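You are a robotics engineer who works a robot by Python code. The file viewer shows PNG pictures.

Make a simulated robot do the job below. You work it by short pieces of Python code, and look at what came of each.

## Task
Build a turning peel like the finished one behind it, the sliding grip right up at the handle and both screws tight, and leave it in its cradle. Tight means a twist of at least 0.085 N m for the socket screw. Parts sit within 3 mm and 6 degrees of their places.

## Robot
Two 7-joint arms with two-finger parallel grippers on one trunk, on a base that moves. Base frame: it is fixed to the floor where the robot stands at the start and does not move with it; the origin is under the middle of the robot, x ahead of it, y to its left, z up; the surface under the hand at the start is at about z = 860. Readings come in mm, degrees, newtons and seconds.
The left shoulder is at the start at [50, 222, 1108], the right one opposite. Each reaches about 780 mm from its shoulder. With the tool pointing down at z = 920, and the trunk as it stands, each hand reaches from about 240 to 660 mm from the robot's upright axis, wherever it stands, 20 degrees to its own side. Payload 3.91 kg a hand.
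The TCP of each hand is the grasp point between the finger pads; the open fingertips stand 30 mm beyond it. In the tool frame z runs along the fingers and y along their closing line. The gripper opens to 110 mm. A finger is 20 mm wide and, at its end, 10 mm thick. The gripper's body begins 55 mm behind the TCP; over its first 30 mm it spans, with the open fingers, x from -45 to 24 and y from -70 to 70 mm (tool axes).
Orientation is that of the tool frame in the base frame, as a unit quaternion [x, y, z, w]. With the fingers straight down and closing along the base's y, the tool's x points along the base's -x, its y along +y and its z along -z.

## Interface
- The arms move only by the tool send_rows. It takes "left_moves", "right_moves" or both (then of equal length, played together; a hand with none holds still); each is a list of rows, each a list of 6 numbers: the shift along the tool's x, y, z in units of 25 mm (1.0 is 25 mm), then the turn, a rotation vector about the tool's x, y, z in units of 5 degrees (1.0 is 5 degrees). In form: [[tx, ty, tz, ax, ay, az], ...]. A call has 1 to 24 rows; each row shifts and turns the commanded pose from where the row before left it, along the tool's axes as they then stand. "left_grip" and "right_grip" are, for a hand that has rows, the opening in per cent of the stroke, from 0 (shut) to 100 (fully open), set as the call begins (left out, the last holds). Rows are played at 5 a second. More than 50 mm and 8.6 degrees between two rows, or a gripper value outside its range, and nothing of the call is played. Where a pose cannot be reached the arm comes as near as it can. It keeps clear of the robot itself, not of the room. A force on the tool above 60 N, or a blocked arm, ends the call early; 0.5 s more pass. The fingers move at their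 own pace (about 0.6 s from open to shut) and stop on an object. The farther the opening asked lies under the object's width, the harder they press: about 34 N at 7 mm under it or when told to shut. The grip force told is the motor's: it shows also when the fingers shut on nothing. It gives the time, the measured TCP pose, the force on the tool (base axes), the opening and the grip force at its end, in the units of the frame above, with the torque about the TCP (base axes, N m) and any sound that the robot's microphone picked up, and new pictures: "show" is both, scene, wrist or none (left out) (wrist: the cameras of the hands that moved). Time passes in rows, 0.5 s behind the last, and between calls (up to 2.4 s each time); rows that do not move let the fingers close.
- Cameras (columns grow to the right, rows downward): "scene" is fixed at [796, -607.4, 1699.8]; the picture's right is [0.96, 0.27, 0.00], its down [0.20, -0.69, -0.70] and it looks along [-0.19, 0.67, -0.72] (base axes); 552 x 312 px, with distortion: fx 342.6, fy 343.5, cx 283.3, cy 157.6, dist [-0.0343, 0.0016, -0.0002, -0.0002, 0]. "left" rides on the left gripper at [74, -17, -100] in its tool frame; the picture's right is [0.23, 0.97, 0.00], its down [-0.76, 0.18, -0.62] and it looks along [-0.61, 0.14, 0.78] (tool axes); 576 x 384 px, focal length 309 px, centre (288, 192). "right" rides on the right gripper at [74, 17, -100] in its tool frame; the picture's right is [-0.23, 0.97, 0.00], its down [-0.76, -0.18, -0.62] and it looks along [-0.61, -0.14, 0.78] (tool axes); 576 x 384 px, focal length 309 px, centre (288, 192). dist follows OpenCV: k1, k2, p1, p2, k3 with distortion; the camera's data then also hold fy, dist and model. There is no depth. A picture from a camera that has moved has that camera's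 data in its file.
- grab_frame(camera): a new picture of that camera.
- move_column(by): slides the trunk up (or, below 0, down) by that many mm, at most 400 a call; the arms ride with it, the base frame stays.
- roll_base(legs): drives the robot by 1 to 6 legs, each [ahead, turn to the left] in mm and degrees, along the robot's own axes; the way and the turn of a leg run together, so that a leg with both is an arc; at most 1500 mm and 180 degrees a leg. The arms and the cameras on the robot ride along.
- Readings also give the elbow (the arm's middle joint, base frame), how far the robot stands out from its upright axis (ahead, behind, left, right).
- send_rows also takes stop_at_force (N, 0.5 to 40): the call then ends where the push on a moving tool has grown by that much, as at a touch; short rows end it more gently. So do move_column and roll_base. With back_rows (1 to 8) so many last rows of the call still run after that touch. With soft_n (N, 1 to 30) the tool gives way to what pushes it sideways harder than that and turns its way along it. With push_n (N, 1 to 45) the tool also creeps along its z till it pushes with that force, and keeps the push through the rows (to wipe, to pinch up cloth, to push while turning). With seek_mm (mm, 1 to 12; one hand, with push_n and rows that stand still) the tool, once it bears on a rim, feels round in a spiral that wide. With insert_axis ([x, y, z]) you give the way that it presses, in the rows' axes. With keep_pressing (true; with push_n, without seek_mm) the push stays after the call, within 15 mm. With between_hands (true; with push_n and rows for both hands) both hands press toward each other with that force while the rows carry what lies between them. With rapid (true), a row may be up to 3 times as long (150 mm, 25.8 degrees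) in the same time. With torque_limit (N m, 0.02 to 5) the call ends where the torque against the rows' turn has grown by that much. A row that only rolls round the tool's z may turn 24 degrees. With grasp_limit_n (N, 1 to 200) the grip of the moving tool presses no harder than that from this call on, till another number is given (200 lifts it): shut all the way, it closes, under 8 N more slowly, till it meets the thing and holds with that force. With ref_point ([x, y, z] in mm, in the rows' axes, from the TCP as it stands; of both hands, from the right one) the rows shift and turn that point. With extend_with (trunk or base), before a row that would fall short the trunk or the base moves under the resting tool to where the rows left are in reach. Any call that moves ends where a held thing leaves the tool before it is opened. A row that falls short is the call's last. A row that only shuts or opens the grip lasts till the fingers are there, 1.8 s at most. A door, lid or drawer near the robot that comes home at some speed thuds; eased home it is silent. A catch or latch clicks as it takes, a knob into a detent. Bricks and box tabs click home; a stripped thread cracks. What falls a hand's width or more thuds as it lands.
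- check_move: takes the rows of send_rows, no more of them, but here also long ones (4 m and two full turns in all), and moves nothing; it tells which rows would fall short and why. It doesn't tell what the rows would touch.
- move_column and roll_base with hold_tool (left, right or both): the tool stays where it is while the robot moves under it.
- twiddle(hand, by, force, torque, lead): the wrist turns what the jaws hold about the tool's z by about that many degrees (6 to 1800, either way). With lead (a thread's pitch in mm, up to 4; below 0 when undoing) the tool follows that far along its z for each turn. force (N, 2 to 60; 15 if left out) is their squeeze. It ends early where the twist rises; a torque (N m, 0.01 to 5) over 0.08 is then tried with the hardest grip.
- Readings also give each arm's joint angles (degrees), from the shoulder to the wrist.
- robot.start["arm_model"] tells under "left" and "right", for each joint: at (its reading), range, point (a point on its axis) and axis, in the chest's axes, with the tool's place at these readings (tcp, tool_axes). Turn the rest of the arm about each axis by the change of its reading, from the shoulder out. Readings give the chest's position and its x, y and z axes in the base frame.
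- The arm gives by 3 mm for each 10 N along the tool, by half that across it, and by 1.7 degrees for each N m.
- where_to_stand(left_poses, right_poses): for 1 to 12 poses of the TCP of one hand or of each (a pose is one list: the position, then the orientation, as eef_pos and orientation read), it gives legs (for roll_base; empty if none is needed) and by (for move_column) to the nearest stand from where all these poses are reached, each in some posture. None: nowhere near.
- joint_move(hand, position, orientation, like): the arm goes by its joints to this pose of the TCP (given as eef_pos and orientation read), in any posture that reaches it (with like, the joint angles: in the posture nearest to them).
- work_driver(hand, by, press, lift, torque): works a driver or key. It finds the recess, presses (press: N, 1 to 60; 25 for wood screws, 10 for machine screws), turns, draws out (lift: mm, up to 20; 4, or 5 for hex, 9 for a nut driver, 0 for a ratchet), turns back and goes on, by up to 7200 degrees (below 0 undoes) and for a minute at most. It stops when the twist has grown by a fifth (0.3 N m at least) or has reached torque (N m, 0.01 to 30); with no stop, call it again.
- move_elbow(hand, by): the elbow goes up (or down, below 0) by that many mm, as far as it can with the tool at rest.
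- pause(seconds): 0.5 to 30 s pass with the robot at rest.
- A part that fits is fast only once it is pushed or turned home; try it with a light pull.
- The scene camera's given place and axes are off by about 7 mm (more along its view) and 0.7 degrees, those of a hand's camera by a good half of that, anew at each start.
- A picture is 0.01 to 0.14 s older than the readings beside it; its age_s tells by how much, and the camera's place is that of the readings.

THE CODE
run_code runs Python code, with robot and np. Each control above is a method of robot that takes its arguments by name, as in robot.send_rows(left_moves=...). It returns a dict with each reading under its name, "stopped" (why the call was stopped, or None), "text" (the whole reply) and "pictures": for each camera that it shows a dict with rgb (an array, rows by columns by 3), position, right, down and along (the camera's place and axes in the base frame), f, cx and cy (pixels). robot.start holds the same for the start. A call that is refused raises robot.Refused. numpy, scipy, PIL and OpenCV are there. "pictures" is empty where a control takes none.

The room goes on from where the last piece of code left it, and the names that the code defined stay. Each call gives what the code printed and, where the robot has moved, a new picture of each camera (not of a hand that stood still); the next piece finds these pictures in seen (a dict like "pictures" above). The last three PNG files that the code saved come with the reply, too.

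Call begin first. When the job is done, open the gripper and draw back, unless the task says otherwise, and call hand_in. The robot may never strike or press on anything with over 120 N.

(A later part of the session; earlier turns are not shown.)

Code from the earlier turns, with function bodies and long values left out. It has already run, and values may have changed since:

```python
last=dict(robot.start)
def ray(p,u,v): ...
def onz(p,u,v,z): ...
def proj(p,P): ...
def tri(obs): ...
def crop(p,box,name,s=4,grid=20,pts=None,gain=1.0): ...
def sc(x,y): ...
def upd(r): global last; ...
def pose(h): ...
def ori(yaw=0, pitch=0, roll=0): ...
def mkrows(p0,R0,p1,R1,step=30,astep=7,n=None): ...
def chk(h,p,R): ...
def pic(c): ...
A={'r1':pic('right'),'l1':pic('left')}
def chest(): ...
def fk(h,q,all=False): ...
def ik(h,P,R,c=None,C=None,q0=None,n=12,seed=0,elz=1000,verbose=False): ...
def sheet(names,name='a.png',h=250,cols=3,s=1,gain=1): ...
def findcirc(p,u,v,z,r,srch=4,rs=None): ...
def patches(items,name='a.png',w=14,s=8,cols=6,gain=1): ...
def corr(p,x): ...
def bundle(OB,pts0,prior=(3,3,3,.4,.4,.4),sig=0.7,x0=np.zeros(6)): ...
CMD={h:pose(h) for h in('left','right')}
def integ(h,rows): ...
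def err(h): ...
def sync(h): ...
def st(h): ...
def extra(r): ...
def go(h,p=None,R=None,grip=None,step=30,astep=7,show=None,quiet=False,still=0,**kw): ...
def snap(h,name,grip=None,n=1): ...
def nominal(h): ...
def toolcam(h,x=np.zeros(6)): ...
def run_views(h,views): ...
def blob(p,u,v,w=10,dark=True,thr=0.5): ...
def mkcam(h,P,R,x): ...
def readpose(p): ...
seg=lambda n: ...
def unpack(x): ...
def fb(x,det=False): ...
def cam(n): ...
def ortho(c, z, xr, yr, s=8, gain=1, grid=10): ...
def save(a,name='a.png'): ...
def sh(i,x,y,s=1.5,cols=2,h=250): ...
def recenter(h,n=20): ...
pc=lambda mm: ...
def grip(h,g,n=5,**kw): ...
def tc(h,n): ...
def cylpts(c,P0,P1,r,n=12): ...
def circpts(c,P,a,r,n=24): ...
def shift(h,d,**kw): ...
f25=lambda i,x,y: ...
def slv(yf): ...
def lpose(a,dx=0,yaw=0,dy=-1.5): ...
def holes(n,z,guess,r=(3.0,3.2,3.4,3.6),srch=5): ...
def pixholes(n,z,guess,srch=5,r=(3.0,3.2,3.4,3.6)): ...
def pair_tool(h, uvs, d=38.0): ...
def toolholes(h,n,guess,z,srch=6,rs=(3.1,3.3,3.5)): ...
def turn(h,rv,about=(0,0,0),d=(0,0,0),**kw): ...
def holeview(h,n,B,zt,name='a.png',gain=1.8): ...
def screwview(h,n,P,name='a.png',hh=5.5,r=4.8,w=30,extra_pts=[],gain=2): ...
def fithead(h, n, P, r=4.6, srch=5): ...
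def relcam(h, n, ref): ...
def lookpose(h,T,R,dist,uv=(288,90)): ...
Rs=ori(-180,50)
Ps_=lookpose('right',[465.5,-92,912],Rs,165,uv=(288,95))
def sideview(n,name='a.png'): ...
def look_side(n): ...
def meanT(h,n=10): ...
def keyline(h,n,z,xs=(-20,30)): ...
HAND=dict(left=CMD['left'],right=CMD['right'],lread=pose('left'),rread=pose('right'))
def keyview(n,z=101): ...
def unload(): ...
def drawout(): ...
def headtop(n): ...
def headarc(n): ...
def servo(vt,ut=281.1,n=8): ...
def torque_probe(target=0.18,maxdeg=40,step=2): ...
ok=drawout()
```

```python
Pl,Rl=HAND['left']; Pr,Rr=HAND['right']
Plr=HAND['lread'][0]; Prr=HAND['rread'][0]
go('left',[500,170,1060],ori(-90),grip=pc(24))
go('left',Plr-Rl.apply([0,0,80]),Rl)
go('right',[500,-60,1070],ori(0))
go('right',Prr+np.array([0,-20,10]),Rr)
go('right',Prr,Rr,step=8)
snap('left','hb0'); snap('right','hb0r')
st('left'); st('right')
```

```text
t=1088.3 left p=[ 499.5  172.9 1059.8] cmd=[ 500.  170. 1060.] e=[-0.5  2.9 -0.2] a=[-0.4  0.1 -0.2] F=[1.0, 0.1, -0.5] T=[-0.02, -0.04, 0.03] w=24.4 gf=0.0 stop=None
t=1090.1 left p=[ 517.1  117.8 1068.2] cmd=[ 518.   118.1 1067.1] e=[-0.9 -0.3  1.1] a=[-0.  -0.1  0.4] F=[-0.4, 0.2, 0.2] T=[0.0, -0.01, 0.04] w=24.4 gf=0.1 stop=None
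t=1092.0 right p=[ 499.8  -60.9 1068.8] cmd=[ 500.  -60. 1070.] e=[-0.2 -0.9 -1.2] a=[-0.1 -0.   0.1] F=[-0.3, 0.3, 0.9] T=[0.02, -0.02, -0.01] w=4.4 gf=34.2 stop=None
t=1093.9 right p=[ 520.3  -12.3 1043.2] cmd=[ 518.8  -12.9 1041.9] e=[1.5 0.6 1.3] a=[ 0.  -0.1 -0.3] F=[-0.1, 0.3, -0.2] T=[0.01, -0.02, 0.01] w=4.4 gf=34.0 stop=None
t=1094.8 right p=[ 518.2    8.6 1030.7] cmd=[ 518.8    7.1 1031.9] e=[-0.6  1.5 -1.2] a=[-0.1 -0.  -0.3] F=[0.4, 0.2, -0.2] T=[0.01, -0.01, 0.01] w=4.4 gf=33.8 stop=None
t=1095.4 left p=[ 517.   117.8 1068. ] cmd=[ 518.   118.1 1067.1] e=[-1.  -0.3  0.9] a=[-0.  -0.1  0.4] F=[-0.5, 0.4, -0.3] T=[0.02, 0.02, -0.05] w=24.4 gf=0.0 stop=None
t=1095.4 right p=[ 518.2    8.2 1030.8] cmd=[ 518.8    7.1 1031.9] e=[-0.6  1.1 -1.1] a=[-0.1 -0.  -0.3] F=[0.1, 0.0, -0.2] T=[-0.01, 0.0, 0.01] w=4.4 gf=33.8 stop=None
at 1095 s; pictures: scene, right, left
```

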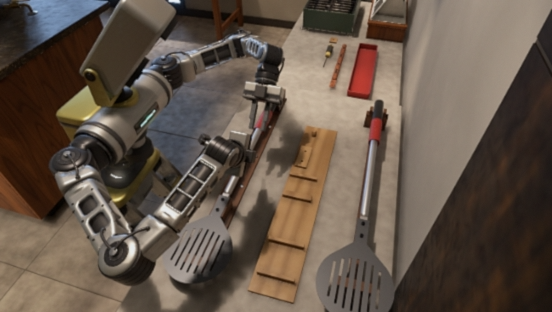

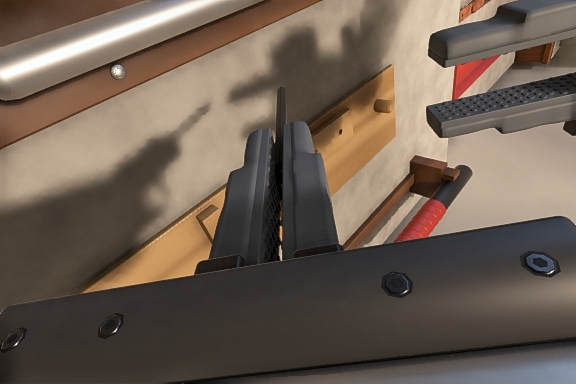

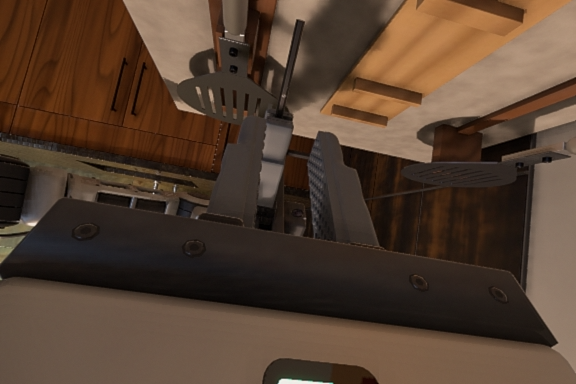

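```python
go('left',Plr-Rl.apply([0,0,35]),Rl,step=12,stop_at_force=3)
snap('left','hb1')
c=tc('left','hb1')
for u in [(300,21),(280,112)]:
    print(onz(tc('left','hb0'),u,103.3))
save(ortho(c,58.3,(-45,60),(-20,20),s=10,gain=1.5,grid=5),'a.png')
```

```text
t=1097.6 left p=[ 517.5   87.  1034.8] cmd=[ 518.    86.2 1035.2] e=[-0.5  0.8 -0.4] a=[-0.1 -0.1 -0.1] F=[-0.7, -0.6, -0.4] T=[0.03, 0.01, -0.03] w=24.4 gf=0.0 stop=None
Traceback (most recent call last):
  File "code118", line 5, in <module>
    print(onz(tc('left','hb0'),u,103.3))
          ~~~^^^^^^^^^^^^^^^^^^^^^^^^^^
TypeError: onz() missing 1 required positional argument: 'z'
at 1098 s; pictures: scene, left
```

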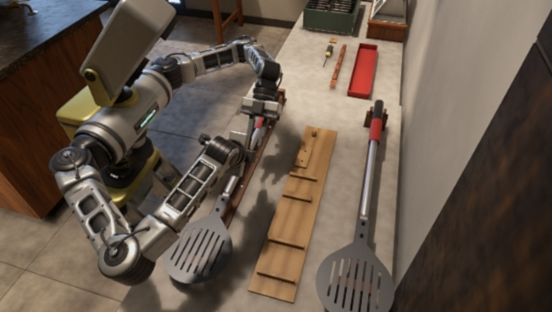

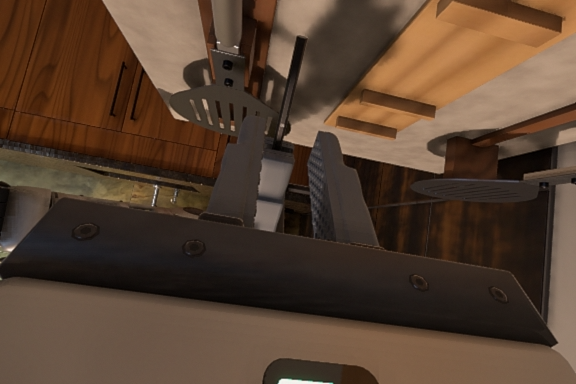

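```python
c=tc('left','hb1')
for u in [(300,21),(280,112)]:
    print(onz(tc('left','hb0'),*u,103.3))
for u in [(301.5,37),(278,142)]:
    print(onz(c,*u,58.3))
save(ortho(c,58.3,(-45,60),(-20,20),s=10,gain=1.5,grid=5),'a.png')
```

```text
[ 41.42  -2.15 103.3 ]
[-18.17  -1.15 103.3 ]
[42.11 -3.15 58.3 ]
[-17.22  -1.83  58.3 ]
at 1098 s; pictures: a.png
```

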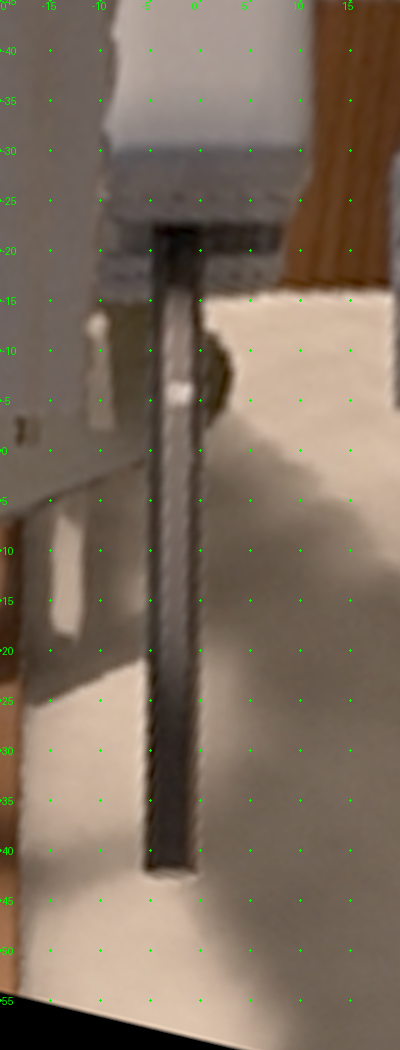

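```python
turn('left',[0,0,-1.3],d=(1.5,-2.0,0))
shift('left',[0,0,35],step=5,stop_at_force=3)
snap('left','hb2'); snap('right','hb2r')
c=tc('left','hb2')
save(ortho(c,23.3,(-45,60),(-20,20),s=10,gain=1.5,grid=5),'a.png')
```

```text
t=1098.6 left p=[ 517.8   87.4 1033.9] cmd=[ 516.    87.3 1034.2] e=[ 1.8  0.1 -0.3] a=[-0.5 -0.  -0.2] F=[-0.4, -0.3, -0.4] T=[0.01, 0.02, 0.04] w=24.4 gf=0.1 stop=None
t=1100.4 left p=[ 516.9   62.8 1010.3] cmd=[ 516.    62.6 1009.4] e=[0.9 0.2 0.9] a=[-0.3  0.  -0.2] F=[0.8, -0.1, 0.1] T=[-0.01, 0.01, 0.01] w=24.4 gf=0.0 stop=None
at 1101 s; pictures: scene, left, a.png
```

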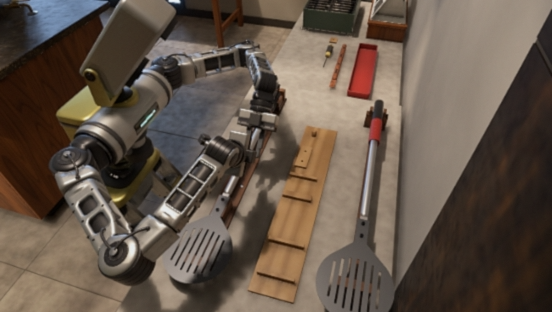

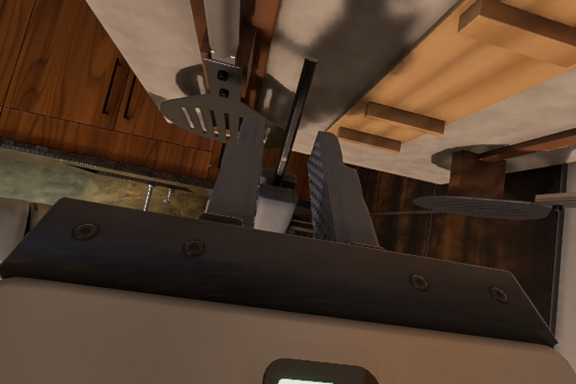

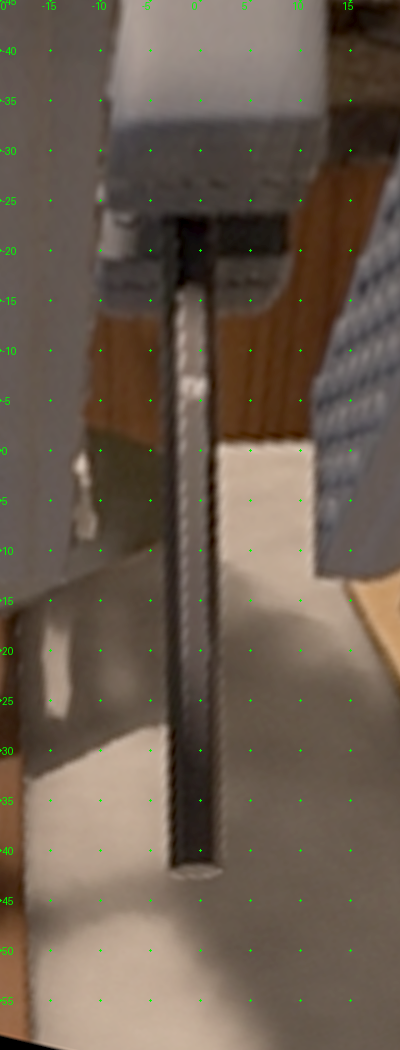

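```python
shift('left',[0,-0.6,0],quiet=True)
grip('left',pc(10),4)
grip('left',0,6,grasp_limit_n=200)
st('right')
snap('left','hb3'); snap('right','hb3r')
save(A['hb3r']['rgb'],'b.png')
```

```text
t=1102.8 left p=[ 515.4   62.3 1010.3] cmd=[ 515.4   62.6 1009.4] e=[-0.  -0.3  0.9] a=[ 0.1 -0.   0. ] F=[0.0, -0.9, 0.4] T=[-0.05, -0.04, 0.03] w=10.4 gf=0.1 stop=None
   left_mean force [0.08, -0.13, -0.18]
   right_mean force [-0.17, 0.17, -0.08]
t=1104.4 left p=[ 516.7   61.9 1010.2] cmd=[ 515.4   62.6 1009.4] e=[ 1.3 -0.7  0.8] a=[ 0.1 -0.2  0.1] F=[2.4, 0.4, -0.3] T=[-0.02, -0.06, 0.02] w=4.4 gf=33.9 stop=None
   left_mean force [1.51, -0.1, 0.06]
   right_mean force [-1.47, -0.01, 0.1]
t=1104.4 right p=[ 517.8    8.2 1030.9] cmd=[ 518.8    7.1 1031.9] e=[-1.   1.1 -1. ] a=[-0.2  0.2  0.1] F=[-2.8, -0.1, -0.3] T=[-0.03, 0.08, 0.08] w=4.4 gf=34.0 stop=None
at 1105 s; pictures: scene, left, b.png
```

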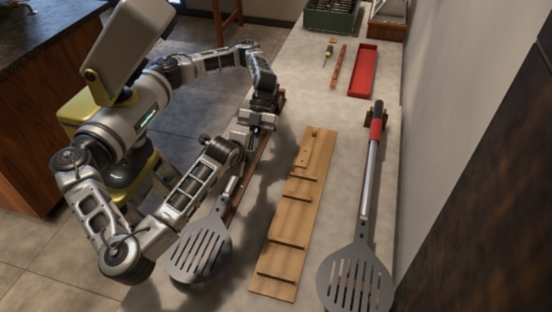

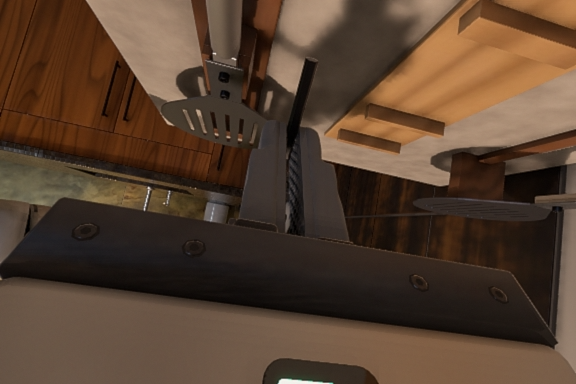

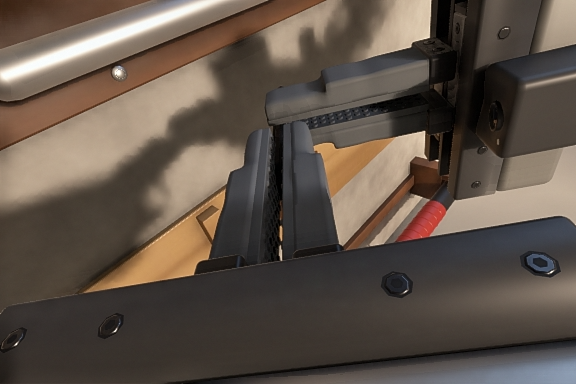

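```python
grip('right',pc(26),5)
shift('right',[0,0,-60],step=8,stop_at_force=4)
snap('left','hb4')
go('right',[510,-140,1080],ori(0))
st('left')
c=tc('left','hb4')
save(ortho(c,23.3,(-65,60),(-20,45),s=8,gain=1.5,grid=5),'a.png')
print([k for k in A.keys()])
```

```text
t=1106.4 right p=[ 518.5    7.5 1029.2] cmd=[ 518.8    7.1 1031.9] e=[-0.3  0.4 -2.7] a=[-0.2  0.2  0.1] F=[0.2, 0.5, -0.2] T=[-0.01, 0.03, 0.0] w=26.3 gf=0.1 stop=None
   left_mean force [0.2, -0.11, 0.0]
   right_mean force [-0.39, 0.11, -0.07]
t=1109.2 right p=[ 518.8  -36.3 1073.3] cmd=[ 518.8  -35.3 1074.3] e=[ 0. -1. -1.] a=[-0.2  0.2  0.1] F=[0.8, 0.4, 0.4] T=[0.01, 0.02, 0.02] w=26.3 gf=0.1 stop=None
t=1111.5 right p=[ 509.8 -140.  1080.5] cmd=[ 510. -140. 1080.] e=[-0.2  0.   0.5] a=[-0.1  0.3  0. ] F=[-0.4, 1.4, -0.6] T=[-0.03, -0.01, 0.0] w=26.3 gf=0.0 stop=None
t=1111.5 left p=[ 516.6   61.8 1009.9] cmd=[ 515.4   62.6 1009.4] e=[ 1.2 -0.8  0.5] a=[ 0.1 -0.   0. ] F=[0.3, -0.1, -0.2] T=[0.03, 0.0, 0.04] w=4.4 gf=34.6 stop=None
['r1', 'l1', 'r2', 'r3', 'r4', 'l2', 'r5', 'r6', 'l3', 'r7', 'r8', 'r9', 'r10', 'r11', 'r12', 'r13', 'fr100', 'fl100', 'fr60', 'fl60', 'fr30', 'fl30', 'fr8', 'fl8', 'r20', 'r21', 'r22', 'r23', 'r24', 'r25', 'r26', 'r27', 'l20', 'l21', 'l22', 'l23', 'l24', 'l25', 'l26', 'l27', 'l30', 'l31', 'l32', 'l33', 'l34', 'l35', 'l36', 'l37', 'r30', 'l38', 'r31', 'r32', 'l39', 'r33', 'l40', 'r34', 'r35', 'r36', 'r37', 'r38', 'r39', 'r40', 'r41', 'r42', 'l41', 'l42', 'l43', 'l44', 'l45', 'r43', 'r44', 'r45', 'r46', 'r47', 'r48', 'r49', 'tmp-36', 'tmp45', 'r50', 'r51', 'r52', 'r53', 'l50', 'l51', 'l52', 'l53', 'l54', 'l55', 'l56', 'l57', 'r54', 'l58', 'l59', 'l60', 'l61', 'l62', 'l63', 'l64', 'l65', 'l66', 'l67', 'l68', 'l69', 'l70', 'l71', 'r55', 'l72', 'l73', 'r56', 'l74', 'r57', 'r58',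 'l75', 'l76', 'l77', 'l78', 'l79', 'r60', 'r61', 'r62', 'r63', 'r64', 'r65', 'r66', 'r67', 'r68', 'r69', 'r70', 'r71', 'r72', 'r73', 'l80', 'l81', 'l82', 'l83', 'r74', 'r75', 'r76', 'r77', 'r78', 'r79', 'r80', 'r81', 'rk', 'rk2', 's1', 's2', 's3', 'hb0', 'hb0r', 'hb1', 'hb2', 'hb2r', 'hb3', 'hb3r', 'hb4']
at 1112 s; pictures: scene, right, a.png
```

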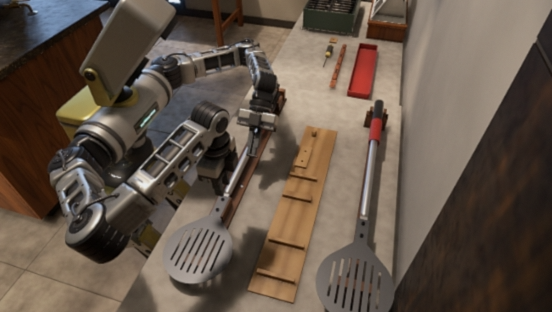

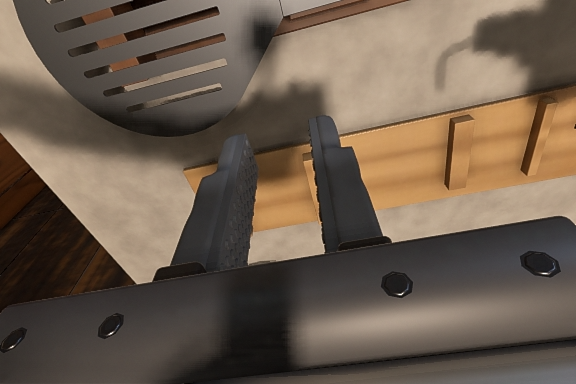

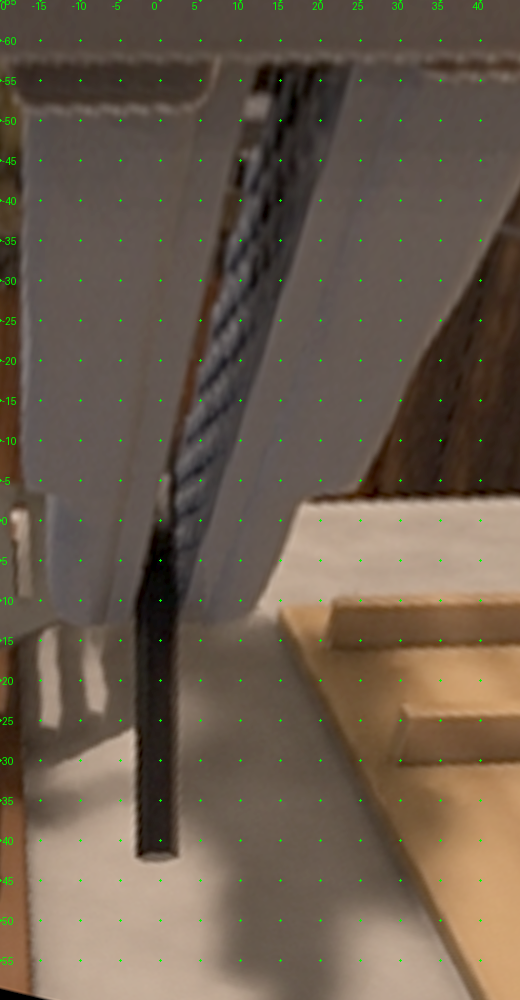

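```python
go('left',[560,80,1030],ori(-90))
go('left',[645.3,79.3,955],ori(-90))
snap('left','kb1')
c=cam('kb1')
save(ortho(c,882,(600,700),(0,150),s=6,gain=1.3,grid=10),'a.png')
go('right',[590,-110,1010],ori(90,0))
snap('right','kb1r')
```

```text
t=1113.4 left p=[ 560.7   80.3 1031.1] cmd=[ 560.   80. 1030.] e=[0.7 0.3 1.1] a=[0.1 0.2 0.1] F=[0.1, 0.7, -0.1] T=[0.01, 0.01, 0.05] w=4.4 gf=33.9 stop=None
t=1114.7 left p=[646.3  77.  954.8] cmd=[645.3  79.3 955. ] e=[ 1.  -2.3 -0.2] a=[-0.   0.2  0.2] F=[-0.4, -0.2, -0.1] T=[0.03, -0.04, -0.03] w=4.4 gf=34.0 stop=None
t=1117.3 right p=[ 561.5 -120.6 1032.8] cmd=[ 590. -110. 1010.] e=[-28.5 -10.6  22.8] a=[ -0.1   0.1 -31.2] F=[0.7, 0.1, -0.3] T=[0.0, -0.02, -0.02] w=26.3 gf=0.0 stop=None
   right hand out of reach, approached as far as the arm can row 9 (row 9: joint 6, 7 at its end (1 is at the shoulder); short by 5.0 mm and 3.0 degrees)
   (resynced)
at 1118 s; pictures: scene, right, left, a.png
```

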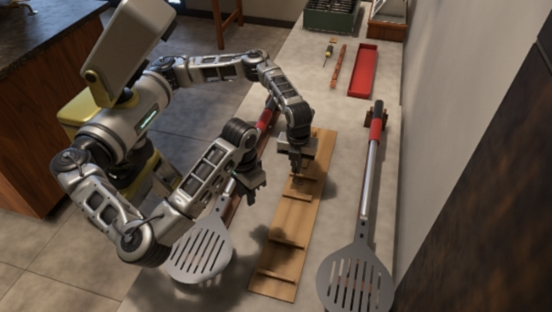

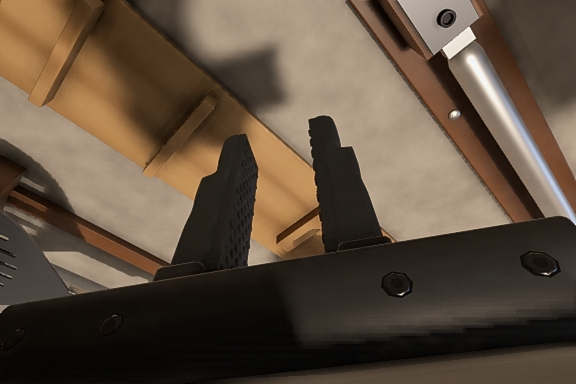

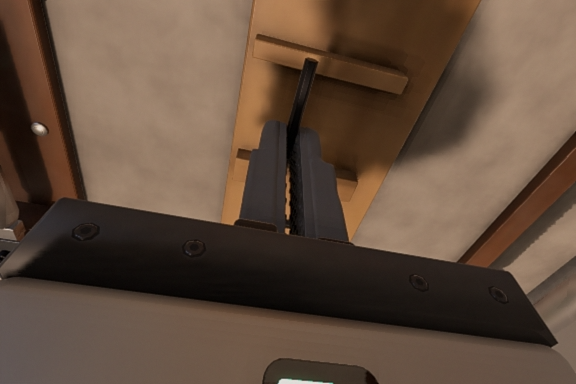

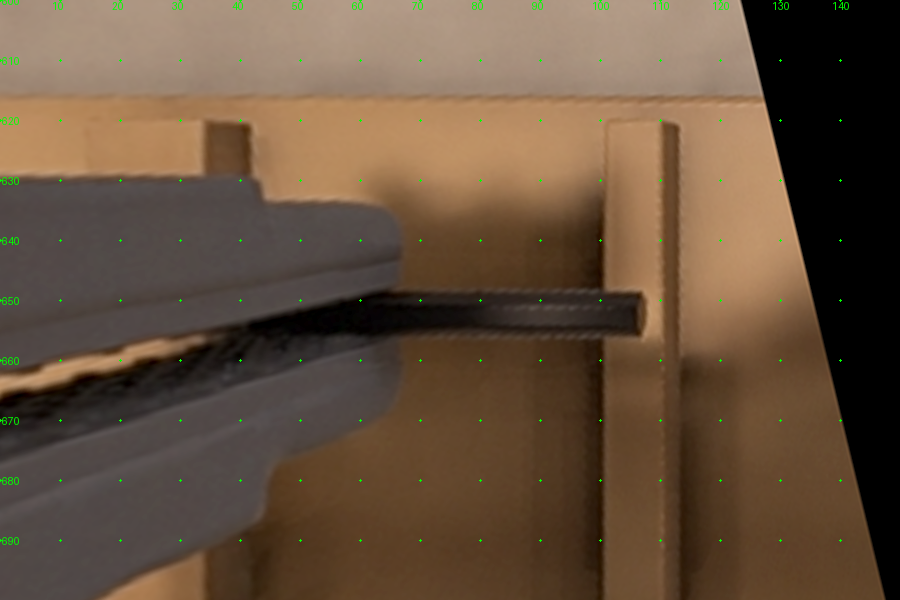

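```python
go('right',[580,-120,1030],ori(0))
go('right',[620,-75,985],ori(0,0,45))
snap('right','kb2r')
c=cam('kb2r')
p,R=pose('left')
pts=[proj(c,p+R.apply(q)) for q in [(-50.3,0,23.3),(41.7,0,23.3),(-50.3,30,23.3),(0,0,31.4)]]
print(pts)
u=np.mean(pts,0).astype(int)
crop(A['kb2r'],(u[0]-80,u[1]-70,u[0]+80,u[1]+70),'a.png',s=6,pts=pts,gain=1.4);
```

```text
t=1119.7 right p=[ 579.6 -118.3 1032. ] cmd=[ 580. -120. 1030.] e=[-0.4  1.7  2. ] a=[-0.3  0.  -0.3] F=[0.1, 0.5, -0.7] T=[0.0, 0.0, -0.02] w=26.3 gf=0.1 stop=None
t=1121.5 right p=[621.1 -75.3 984.7] cmd=[620. -75. 985.] e=[ 1.1 -0.3 -0.3] a=[-0.2  0.   0. ] F=[-0.2, 0.7, 0.9] T=[0.01, -0.02, -0.03] w=26.3 gf=0.1 stop=None
[array([342.93, 108.68]), array([410.08,  58.8 ]), array([347.88, 145.9 ]), array([373.33,  78.48])]
at 1122 s; pictures: scene, right, a.png
```

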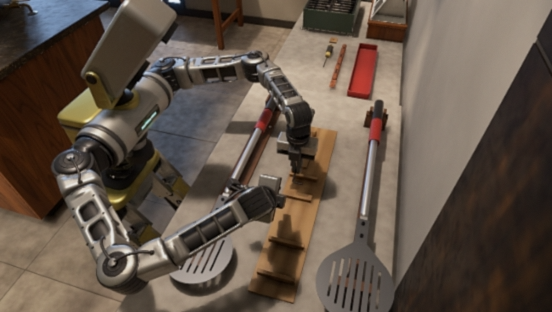

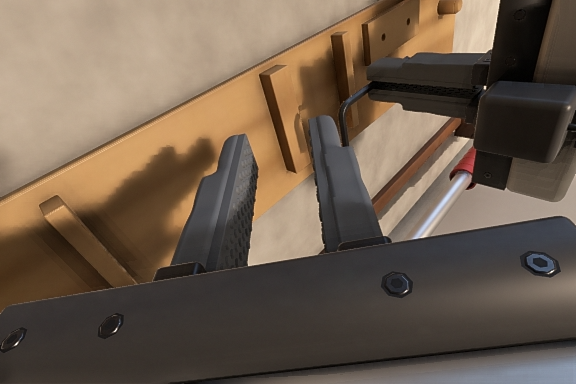

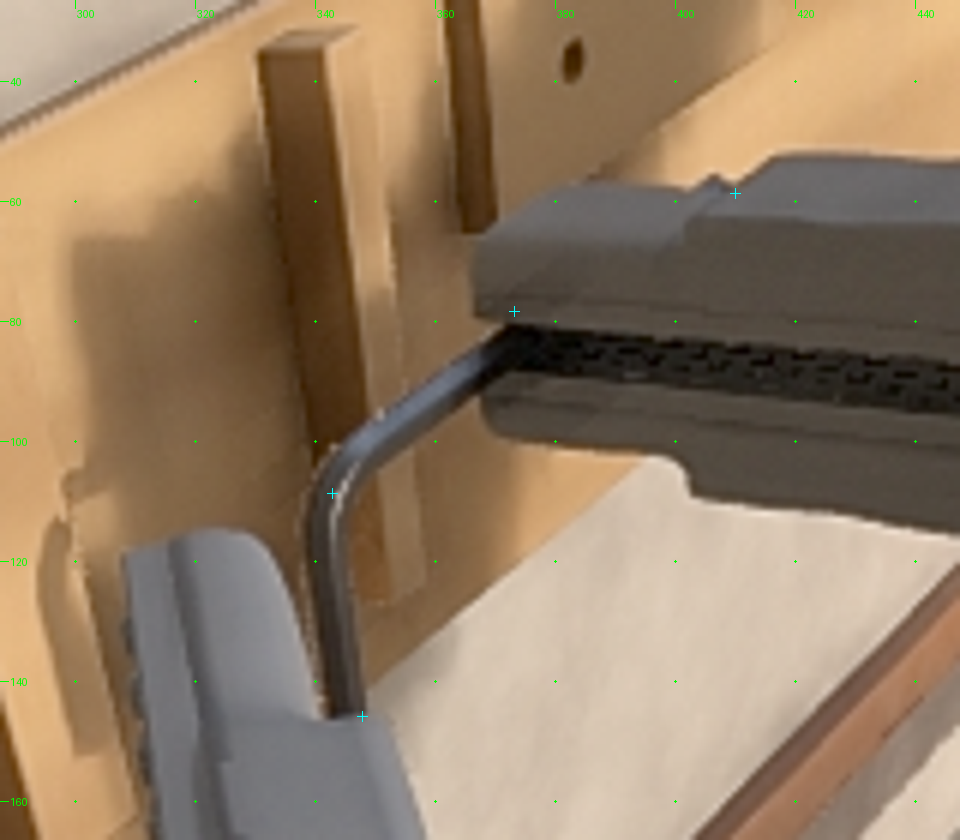

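```python
go('left',[644.8,79.3,916],step=10,stop_at_force=3)
go('left',[644.8,79.3,906.5],step=.7,stop_at_force=1.8)
print(meanT('left',5))
snap('right','kb3r'); snap('left','kb3')
c=cam('kb3r'); u=proj(c,[650,50,885]).astype(int)
crop(A['kb3r'],(u[0]-80,max(0,u[1]-70),u[0]+80,u[1]+70),'a.png',s=6,gain=1.4);
```

```text
t=1123.8 left p=[646.   77.6 917.3] cmd=[644.8  79.3 916. ] e=[ 1.2 -1.7  1.3] a=[-0.1  0.2 -0. ] F=[0.1, 0.5, 0.0] T=[-0.04, 0.0, 0.0] w=4.4 gf=34.2 stop=None
t=1126.8 left p=[646.1  78.3 909.1] cmd=[644.8  79.3 906.5] e=[ 1.3 -1.   2.6] a=[-0.2  0.2 -0. ] F=[0.4, 0.7, 0.0] T=[0.01, -0.02, 0.01] w=4.4 gf=33.8 stop=stopped in row 13 (left hand): the force on the tool changed by as much as was asked; the commanded pose now lies on the row's line, as far along as the tool got
   stopped in row 13 (left hand) the force on the tool changed by as much as was asked; the commanded pose now lies on the row's line, as far along as the tool got
   (resynced)
([0.018, -0.002, -0.016], [0.1, 0.1, -0.1], 34.0)
at 1129 s; pictures: scene, left, a.png
```

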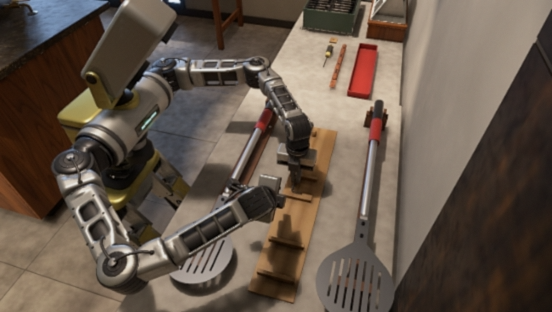

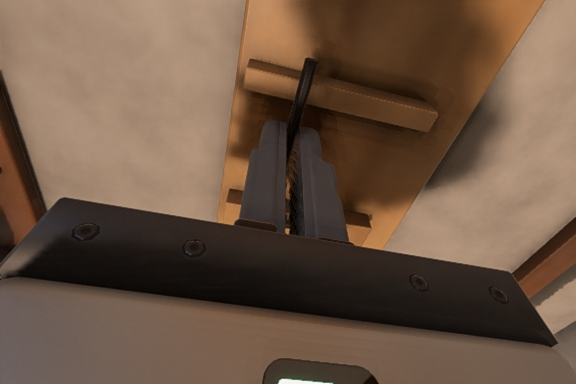

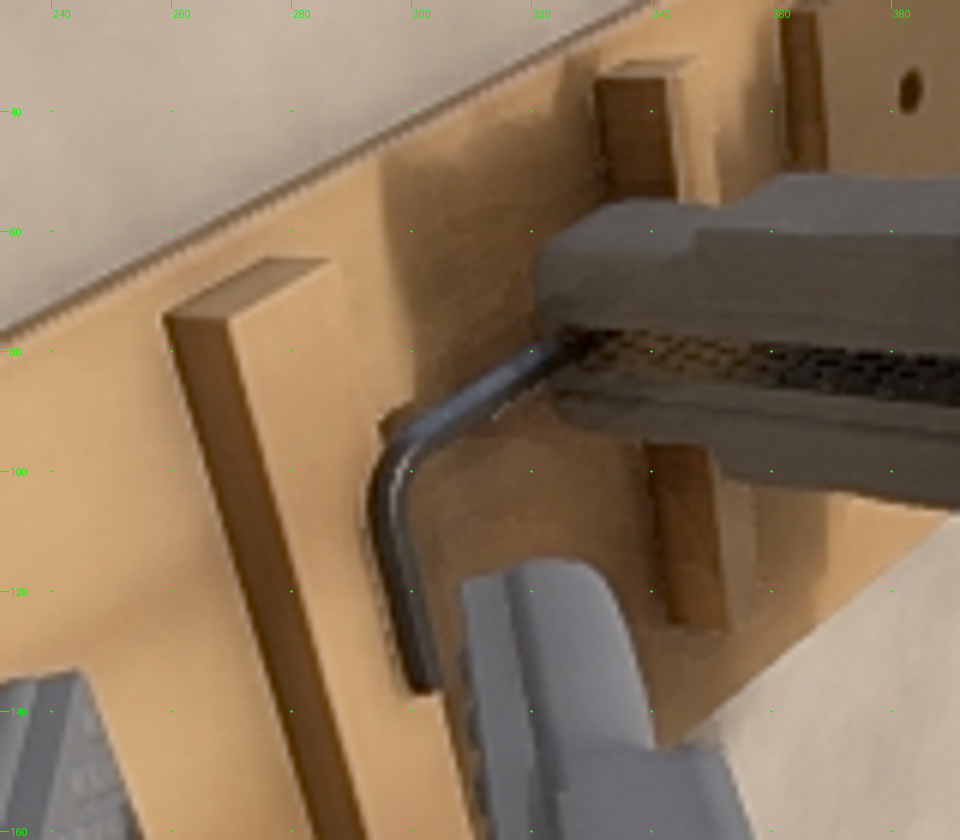

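```python
go('left',CMD['left'][0]+np.array([-.5,-2,0]),step=1,quiet=True)
for i in range(6):
    go('left',CMD['left'][0]+np.array([0,0,-.6]),quiet=True)
    T,F,g=meanT('left',4); print(i,T,F,last['left_eef_pos'])
    if F[2]>0.7: break
snap('right','kb4r')
crop(A['kb4r'],(u[0]-80,max(0,u[1]-70),u[0]+80,u[1]+70),'a.png',s=6,gain=1.4);
```

```text
0 [0.005, 0.02, 0.012] [0.1, -0.2, 0.1] [644.1, 76.2, 909.9]
1 [0.108, -0.005, -0.012] [0.4, 0.2, 1.9] [644.0, 76.2, 909.8]
at 1133 s; pictures: scene, a.png
```

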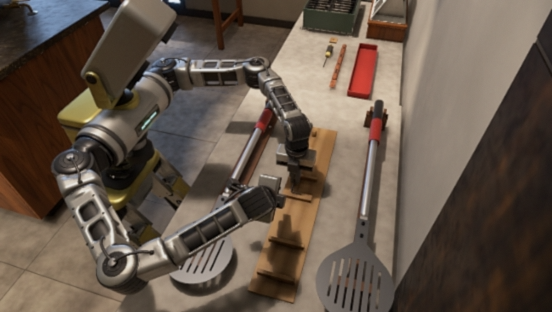

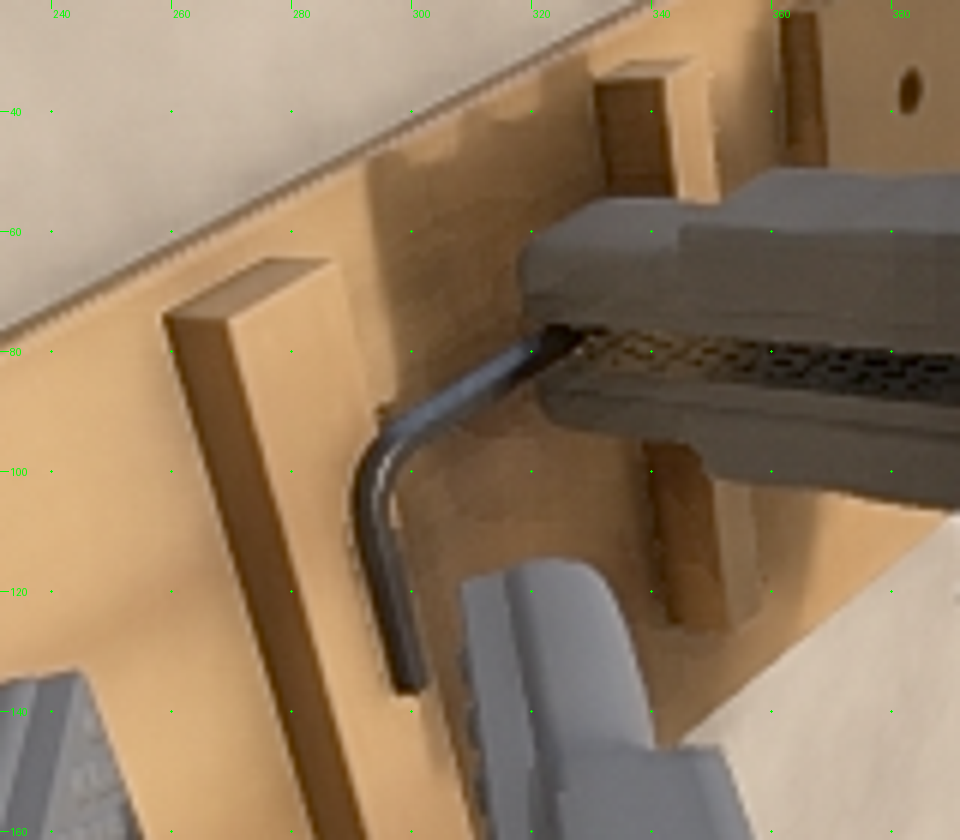

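```python
turn('left',[0,0.9,0],about=(28,0,23.3),d=(0,0,-.2),quiet=True)
print(meanT('left',4))
grip('left',pc(9),4)
grip('left',pc(24),4)
go('left',CMD['left'][0]+np.array([0,0,20]),step=5)
go('left',[645,90,980],ori(-90))
snap('right','kb5r'); snap('left','kb5')
crop(A['kb5r'],(u[0]-80,max(0,u[1]-70),u[0]+80,u[1]+70),'a.png',s=6,gain=1.4)
save(ortho(cam('kb5'),884.7,(600,700),(0,150),s=6,gain=1.3,grid=10),'b.png')
```

```text
([-0.13, 0.035, -0.018], [-0.6, 0.1, 3.1], 34.1)
t=1136.0 left p=[644.5  76.1 907.9] cmd=[645.6  75.9 907.7] e=[-1.1  0.2  0.2] a=[ 0.2 -0.1  0.2] F=[0.0, 0.4, -0.4] T=[-0.05, 0.01, 0.01] w=9.1 gf=0.0 stop=None
   left_mean force [-0.12, 0.2, 0.71]
   right_mean force [0.15, -0.06, 0.18]
t=1137.2 left p=[644.5  76.1 907.9] cmd=[645.6  75.9 907.7] e=[-1.1  0.2  0.2] a=[ 0.2 -0.1  0.2] F=[0.0, 0.0, -0.3] T=[-0.02, -0.04, -0.03] w=24.1 gf=0.0 stop=None
   left_mean force [0.1, 0.2, 0.04]
   right_mean force [-0.11, 0.03, -0.02]
t=1138.3 left p=[644.   77.4 928.1] cmd=[645.6  75.9 927.7] e=[-1.6  1.5  0.4] a=[ 0.2 -0.2  0.2] F=[-0.2, 0.4, 0.7] T=[0.0, -0.01, -0.01] w=24.1 gf=0.0 stop=None
t=1139.1 left p=[643.7  89.7 981.3] cmd=[645.  90. 980.] e=[-1.3 -0.3  1.3] a=[-0.1 -0.2  0.1] F=[0.4, 0.0, 0.6] T=[0.0, -0.05, -0.02] w=24.1 gf=0.1 stop=None
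at 1140 s; pictures: scene, left, a.png, b.png
```

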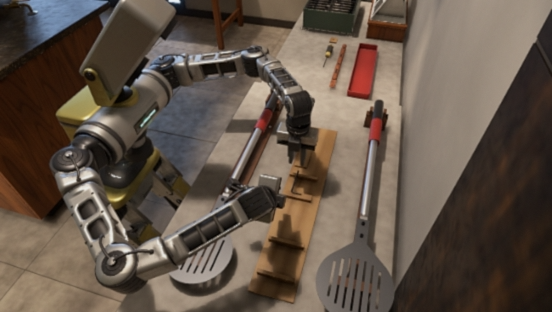

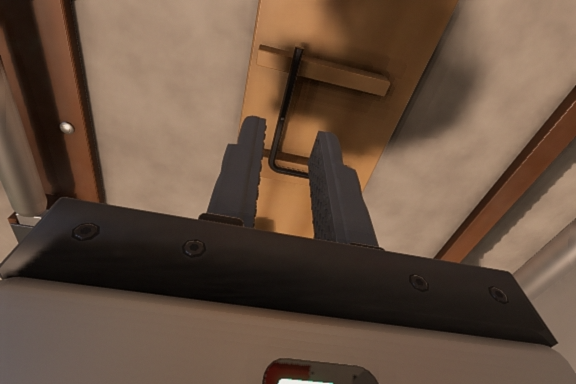

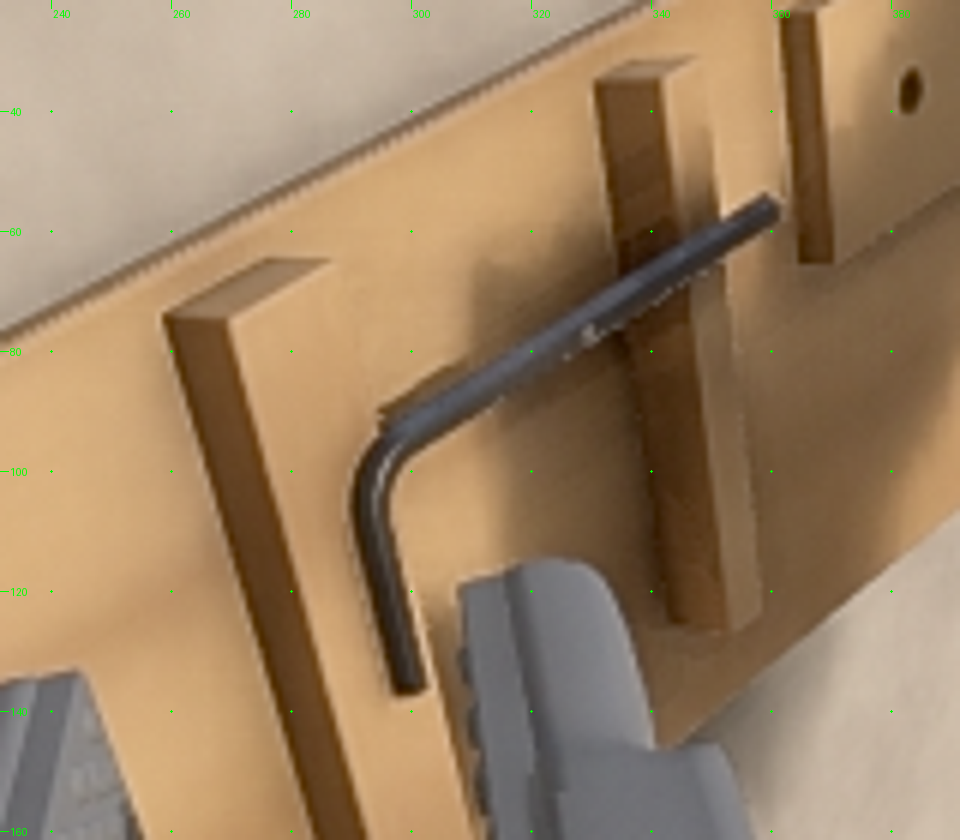

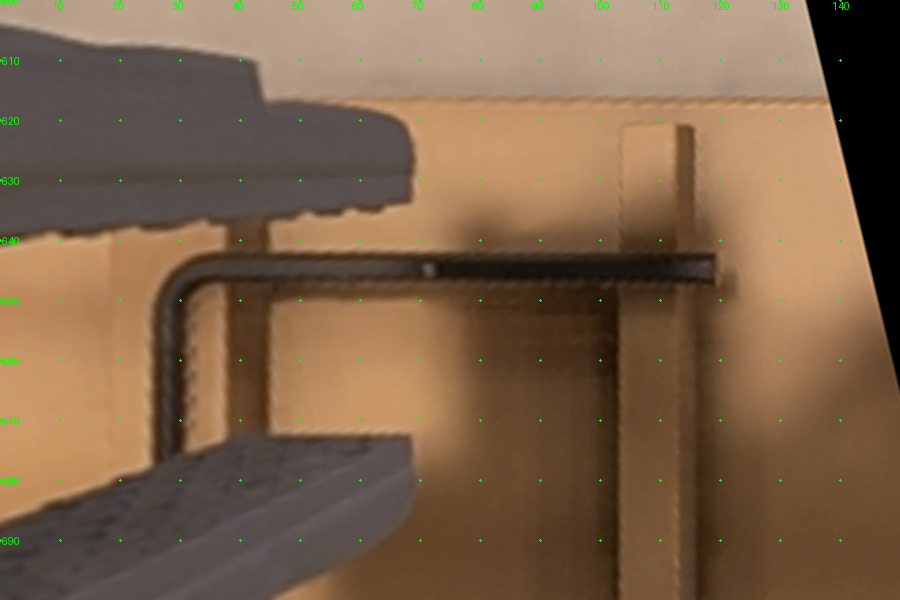

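```python
go('left',[600,200,1040],ori(-90),grip=pc(60))
go('left',[465,330,1000],ori(-90))
snap('left','g1')
c=cam('g1')
save(ortho(c,902,(425,505),(240,420),s=6,gain=1.5,grid=10),'a.png')
go('right',[560,-150,1040],ori(0))
print(last['right_joint_pos'] if 'right_joint_pos' in last else [k for k in last])
print(Ps_,Rs.as_euler('xyz',degrees=True))
```

```text
t=1141.2 left p=[ 599.4  198.9 1039.7] cmd=[ 600.  200. 1040.] e=[-0.6 -1.1 -0.3] a=[ 0.1 -0.4  0.1] F=[-0.4, 0.7, -0.5] T=[0.0, 0.03, 0.03] w=60.0 gf=0.0 stop=None
t=1143.1 left p=[466.1 331.9 998.2] cmd=[ 465.  330. 1000.] e=[ 1.1  1.9 -1.8] a=[ 0.2 -0.5  0.1] F=[0.4, -0.7, 0.2] T=[-0.02, 0.02, 0.02] w=60.0 gf=0.1 stop=None
t=1145.2 right p=[ 559.9 -148.1 1037.4] cmd=[ 560. -150. 1040.] e=[-0.1  1.9 -2.6] a=[-0.5 -0.1 -0. ] F=[0.0, 0.3, 0.1] T=[0.04, 0.0, -0.02] w=26.3 gf=0.1 stop=None
['stopped', 'text', 'time_s', 'left_eef_pos', 'left_orientation', 'left_force', 'left_ft_torque', 'left_grip_width', 'left_grip_force', 'left_joint angles', 'left_elbow', 'right_eef_pos', 'right_orientation', 'right_force', 'right_ft_torque', 'right_grip_width', 'right_grip_force', 'right_joint angles', 'right_elbow', 'trunk travel left (down, up)', 'robot x, y, heading', 'stands out', 'chest position', 'chest axes', 'pictures', 'arm_model', "right joints allow a turn about the tool's z of", "left joints allow a turn about the tool's z of", 'left_mean force', 'right_mean force', 'right hand out of reach, approached as far as the arm can', 'stopped in row 7 (left hand)', 'stopped in row 7 (right hand)', 'stopped in row 4 (left hand)', 'fingers rolled', 'strokes', 'stopped in row 19 (left hand)', 'stopped in row 10 (left hand)', 'turned', 'stopped in row 4 (right hand)', 'stopped in row 11 (right hand)', 'stopped in row 14 (right hand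)', 'stopped in row 13 (left hand)']
[506.12 -86.31 959.23] [180.  50.   0.]
at 1145 s; pictures: scene, right, left, a.png
```

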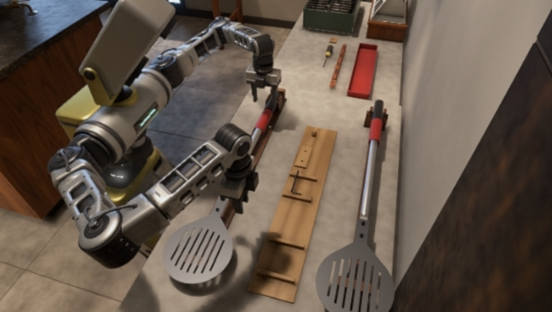

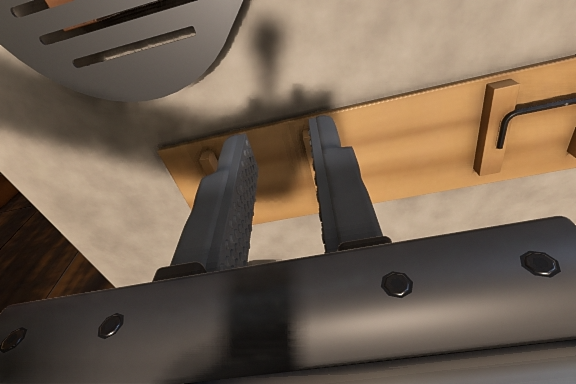

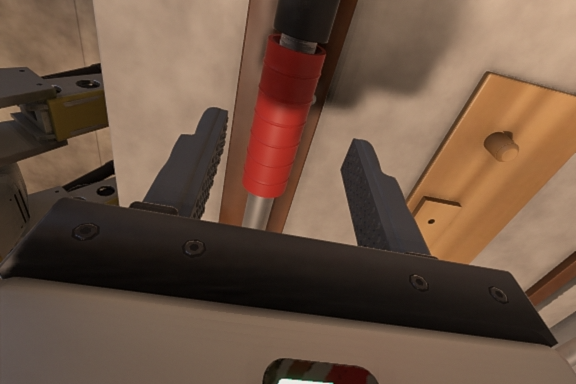

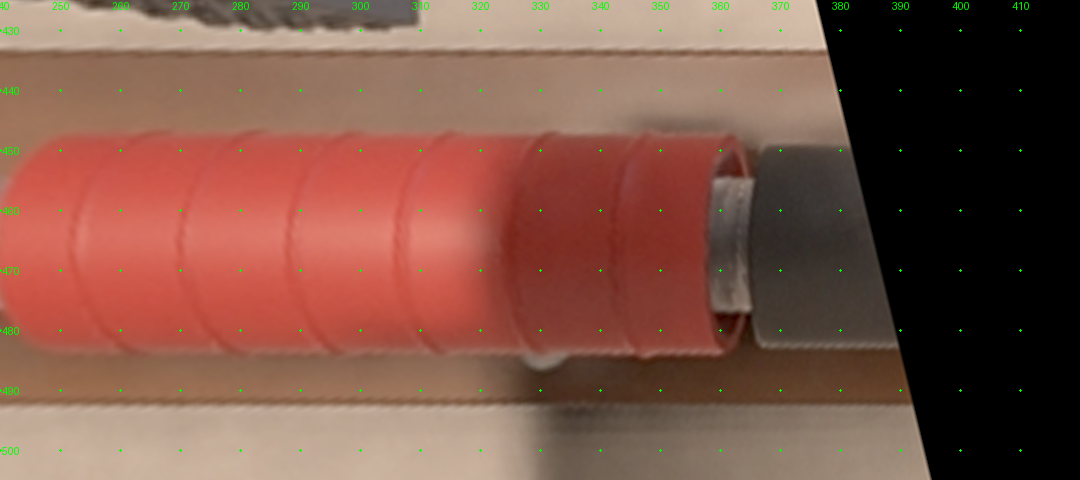

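```python
go('left',[464.8,308,960],ori(-90),step=15)
go('left',[464.8,308,923],ori(-90),step=6,stop_at_force=4)
snap('left','g2')
c=tc('left','g2')
pts=cylpts(c,[-20,0,23],[52,0,23],18.5)
crop(A['g2'],(180,0,420,220),'a.png',s=4,gain=1.5,pts=pts);
```

```text
t=1146.3 left p=[463.6 307.4 960.7] cmd=[464.8 308.  960. ] e=[-1.2 -0.6  0.7] a=[ 0.2 -0.3  0.1] F=[-0.4, -0.1, -0.7] T=[0.02, 0.03, -0.02] w=60.0 gf=0.0 stop=None
t=1148.2 left p=[464.5 307.5 922.4] cmd=[464.8 308.  923. ] e=[-0.3 -0.5 -0.6] a=[ 0.2 -0.3  0.1] F=[-0.3, 0.1, -0.2] T=[-0.04, -0.01, 0.03] w=60.0 gf=0.1 stop=None
at 1148 s; pictures: scene, left, a.png
```

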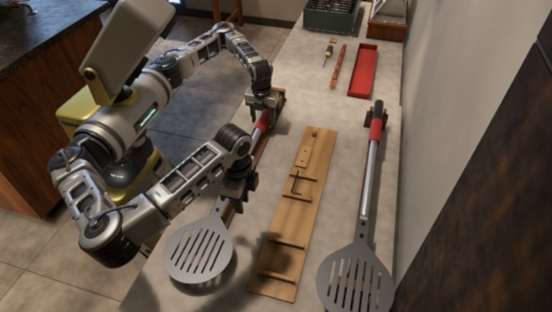

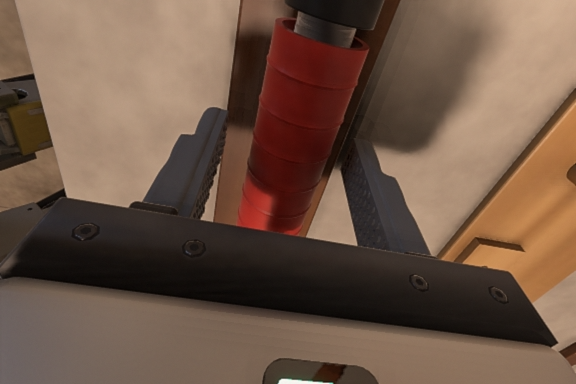

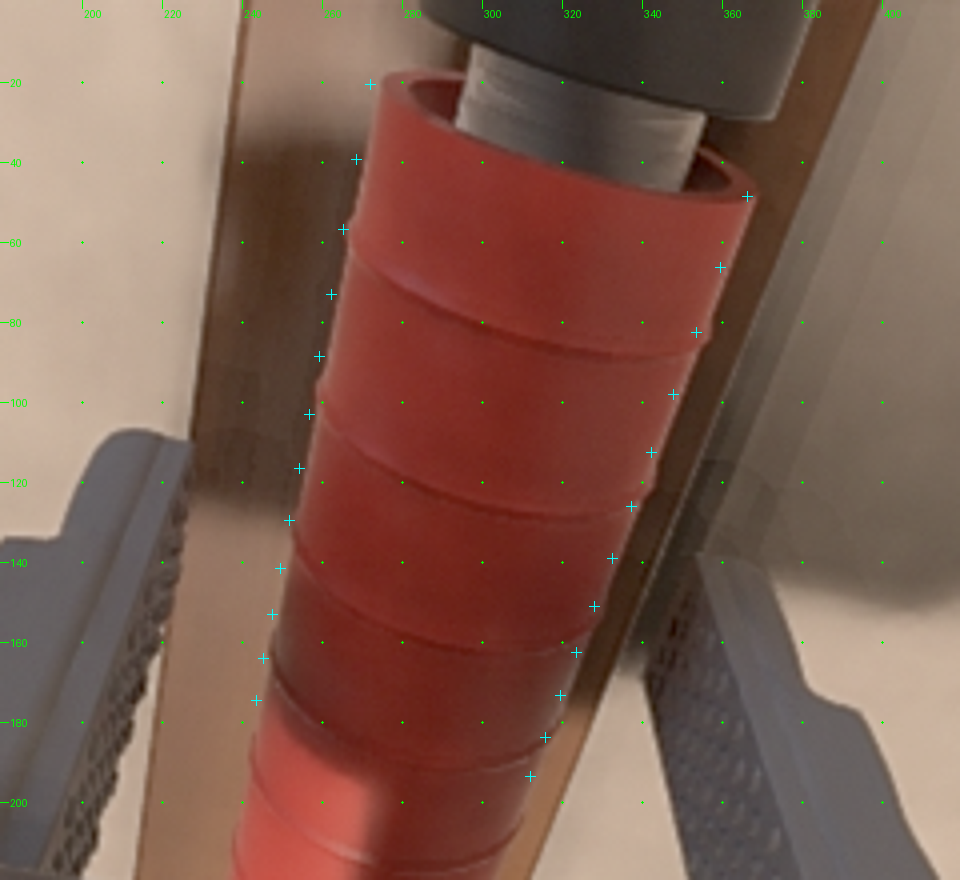

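```python
shift('left',[0,.5,0],quiet=True)
grip('left',pc(43),3)
grip('left',0,8,grasp_limit_n=12)
for i in range(14):
    shift('left',[.8,0,0],quiet=True)
    T,F,g=meanT('left',2); print(i,F,last['left_eef_pos'],last['left_grip_width'])
    if F[1]<-1.6: break
snap('left','g3')
crop(A['g3'],(180,0,420,220),'a.png',s=4,gain=1.5);
```

```text
t=1150.0 left p=[465.1 308.  924.1] cmd=[465.3 308.  923. ] e=[-0.2  0.   1.1] a=[ 0.2 -0.3  0.1] F=[0.6, 0.8, 0.8] T=[0.02, 0.02, -0.03] w=43.1 gf=0.1 stop=None
   left_mean force [0.04, -0.33, 0.33]
   right_mean force [0.39, 0.09, -0.01]
t=1152.4 left p=[465.2 308.  924. ] cmd=[465.3 308.  923. ] e=[-0.1  0.   1. ] a=[ 0.2 -0.3  0.1] F=[-0.5, 0.5, 0.7] T=[-0.01, 0.01, 0.02] w=35.9 gf=10.1 stop=None
   left_mean force [0.17, -0.13, 0.05]
   right_mean force [-0.06, -0.04, -0.13]
0 [-0.0, -0.4, 0.5] [465.5, 309.0, 924.5] 35.9
1 [1.6, -1.8, 2.3] [466.0, 310.4, 922.4] 35.9
at 1155 s; pictures: scene, left, a.png
```

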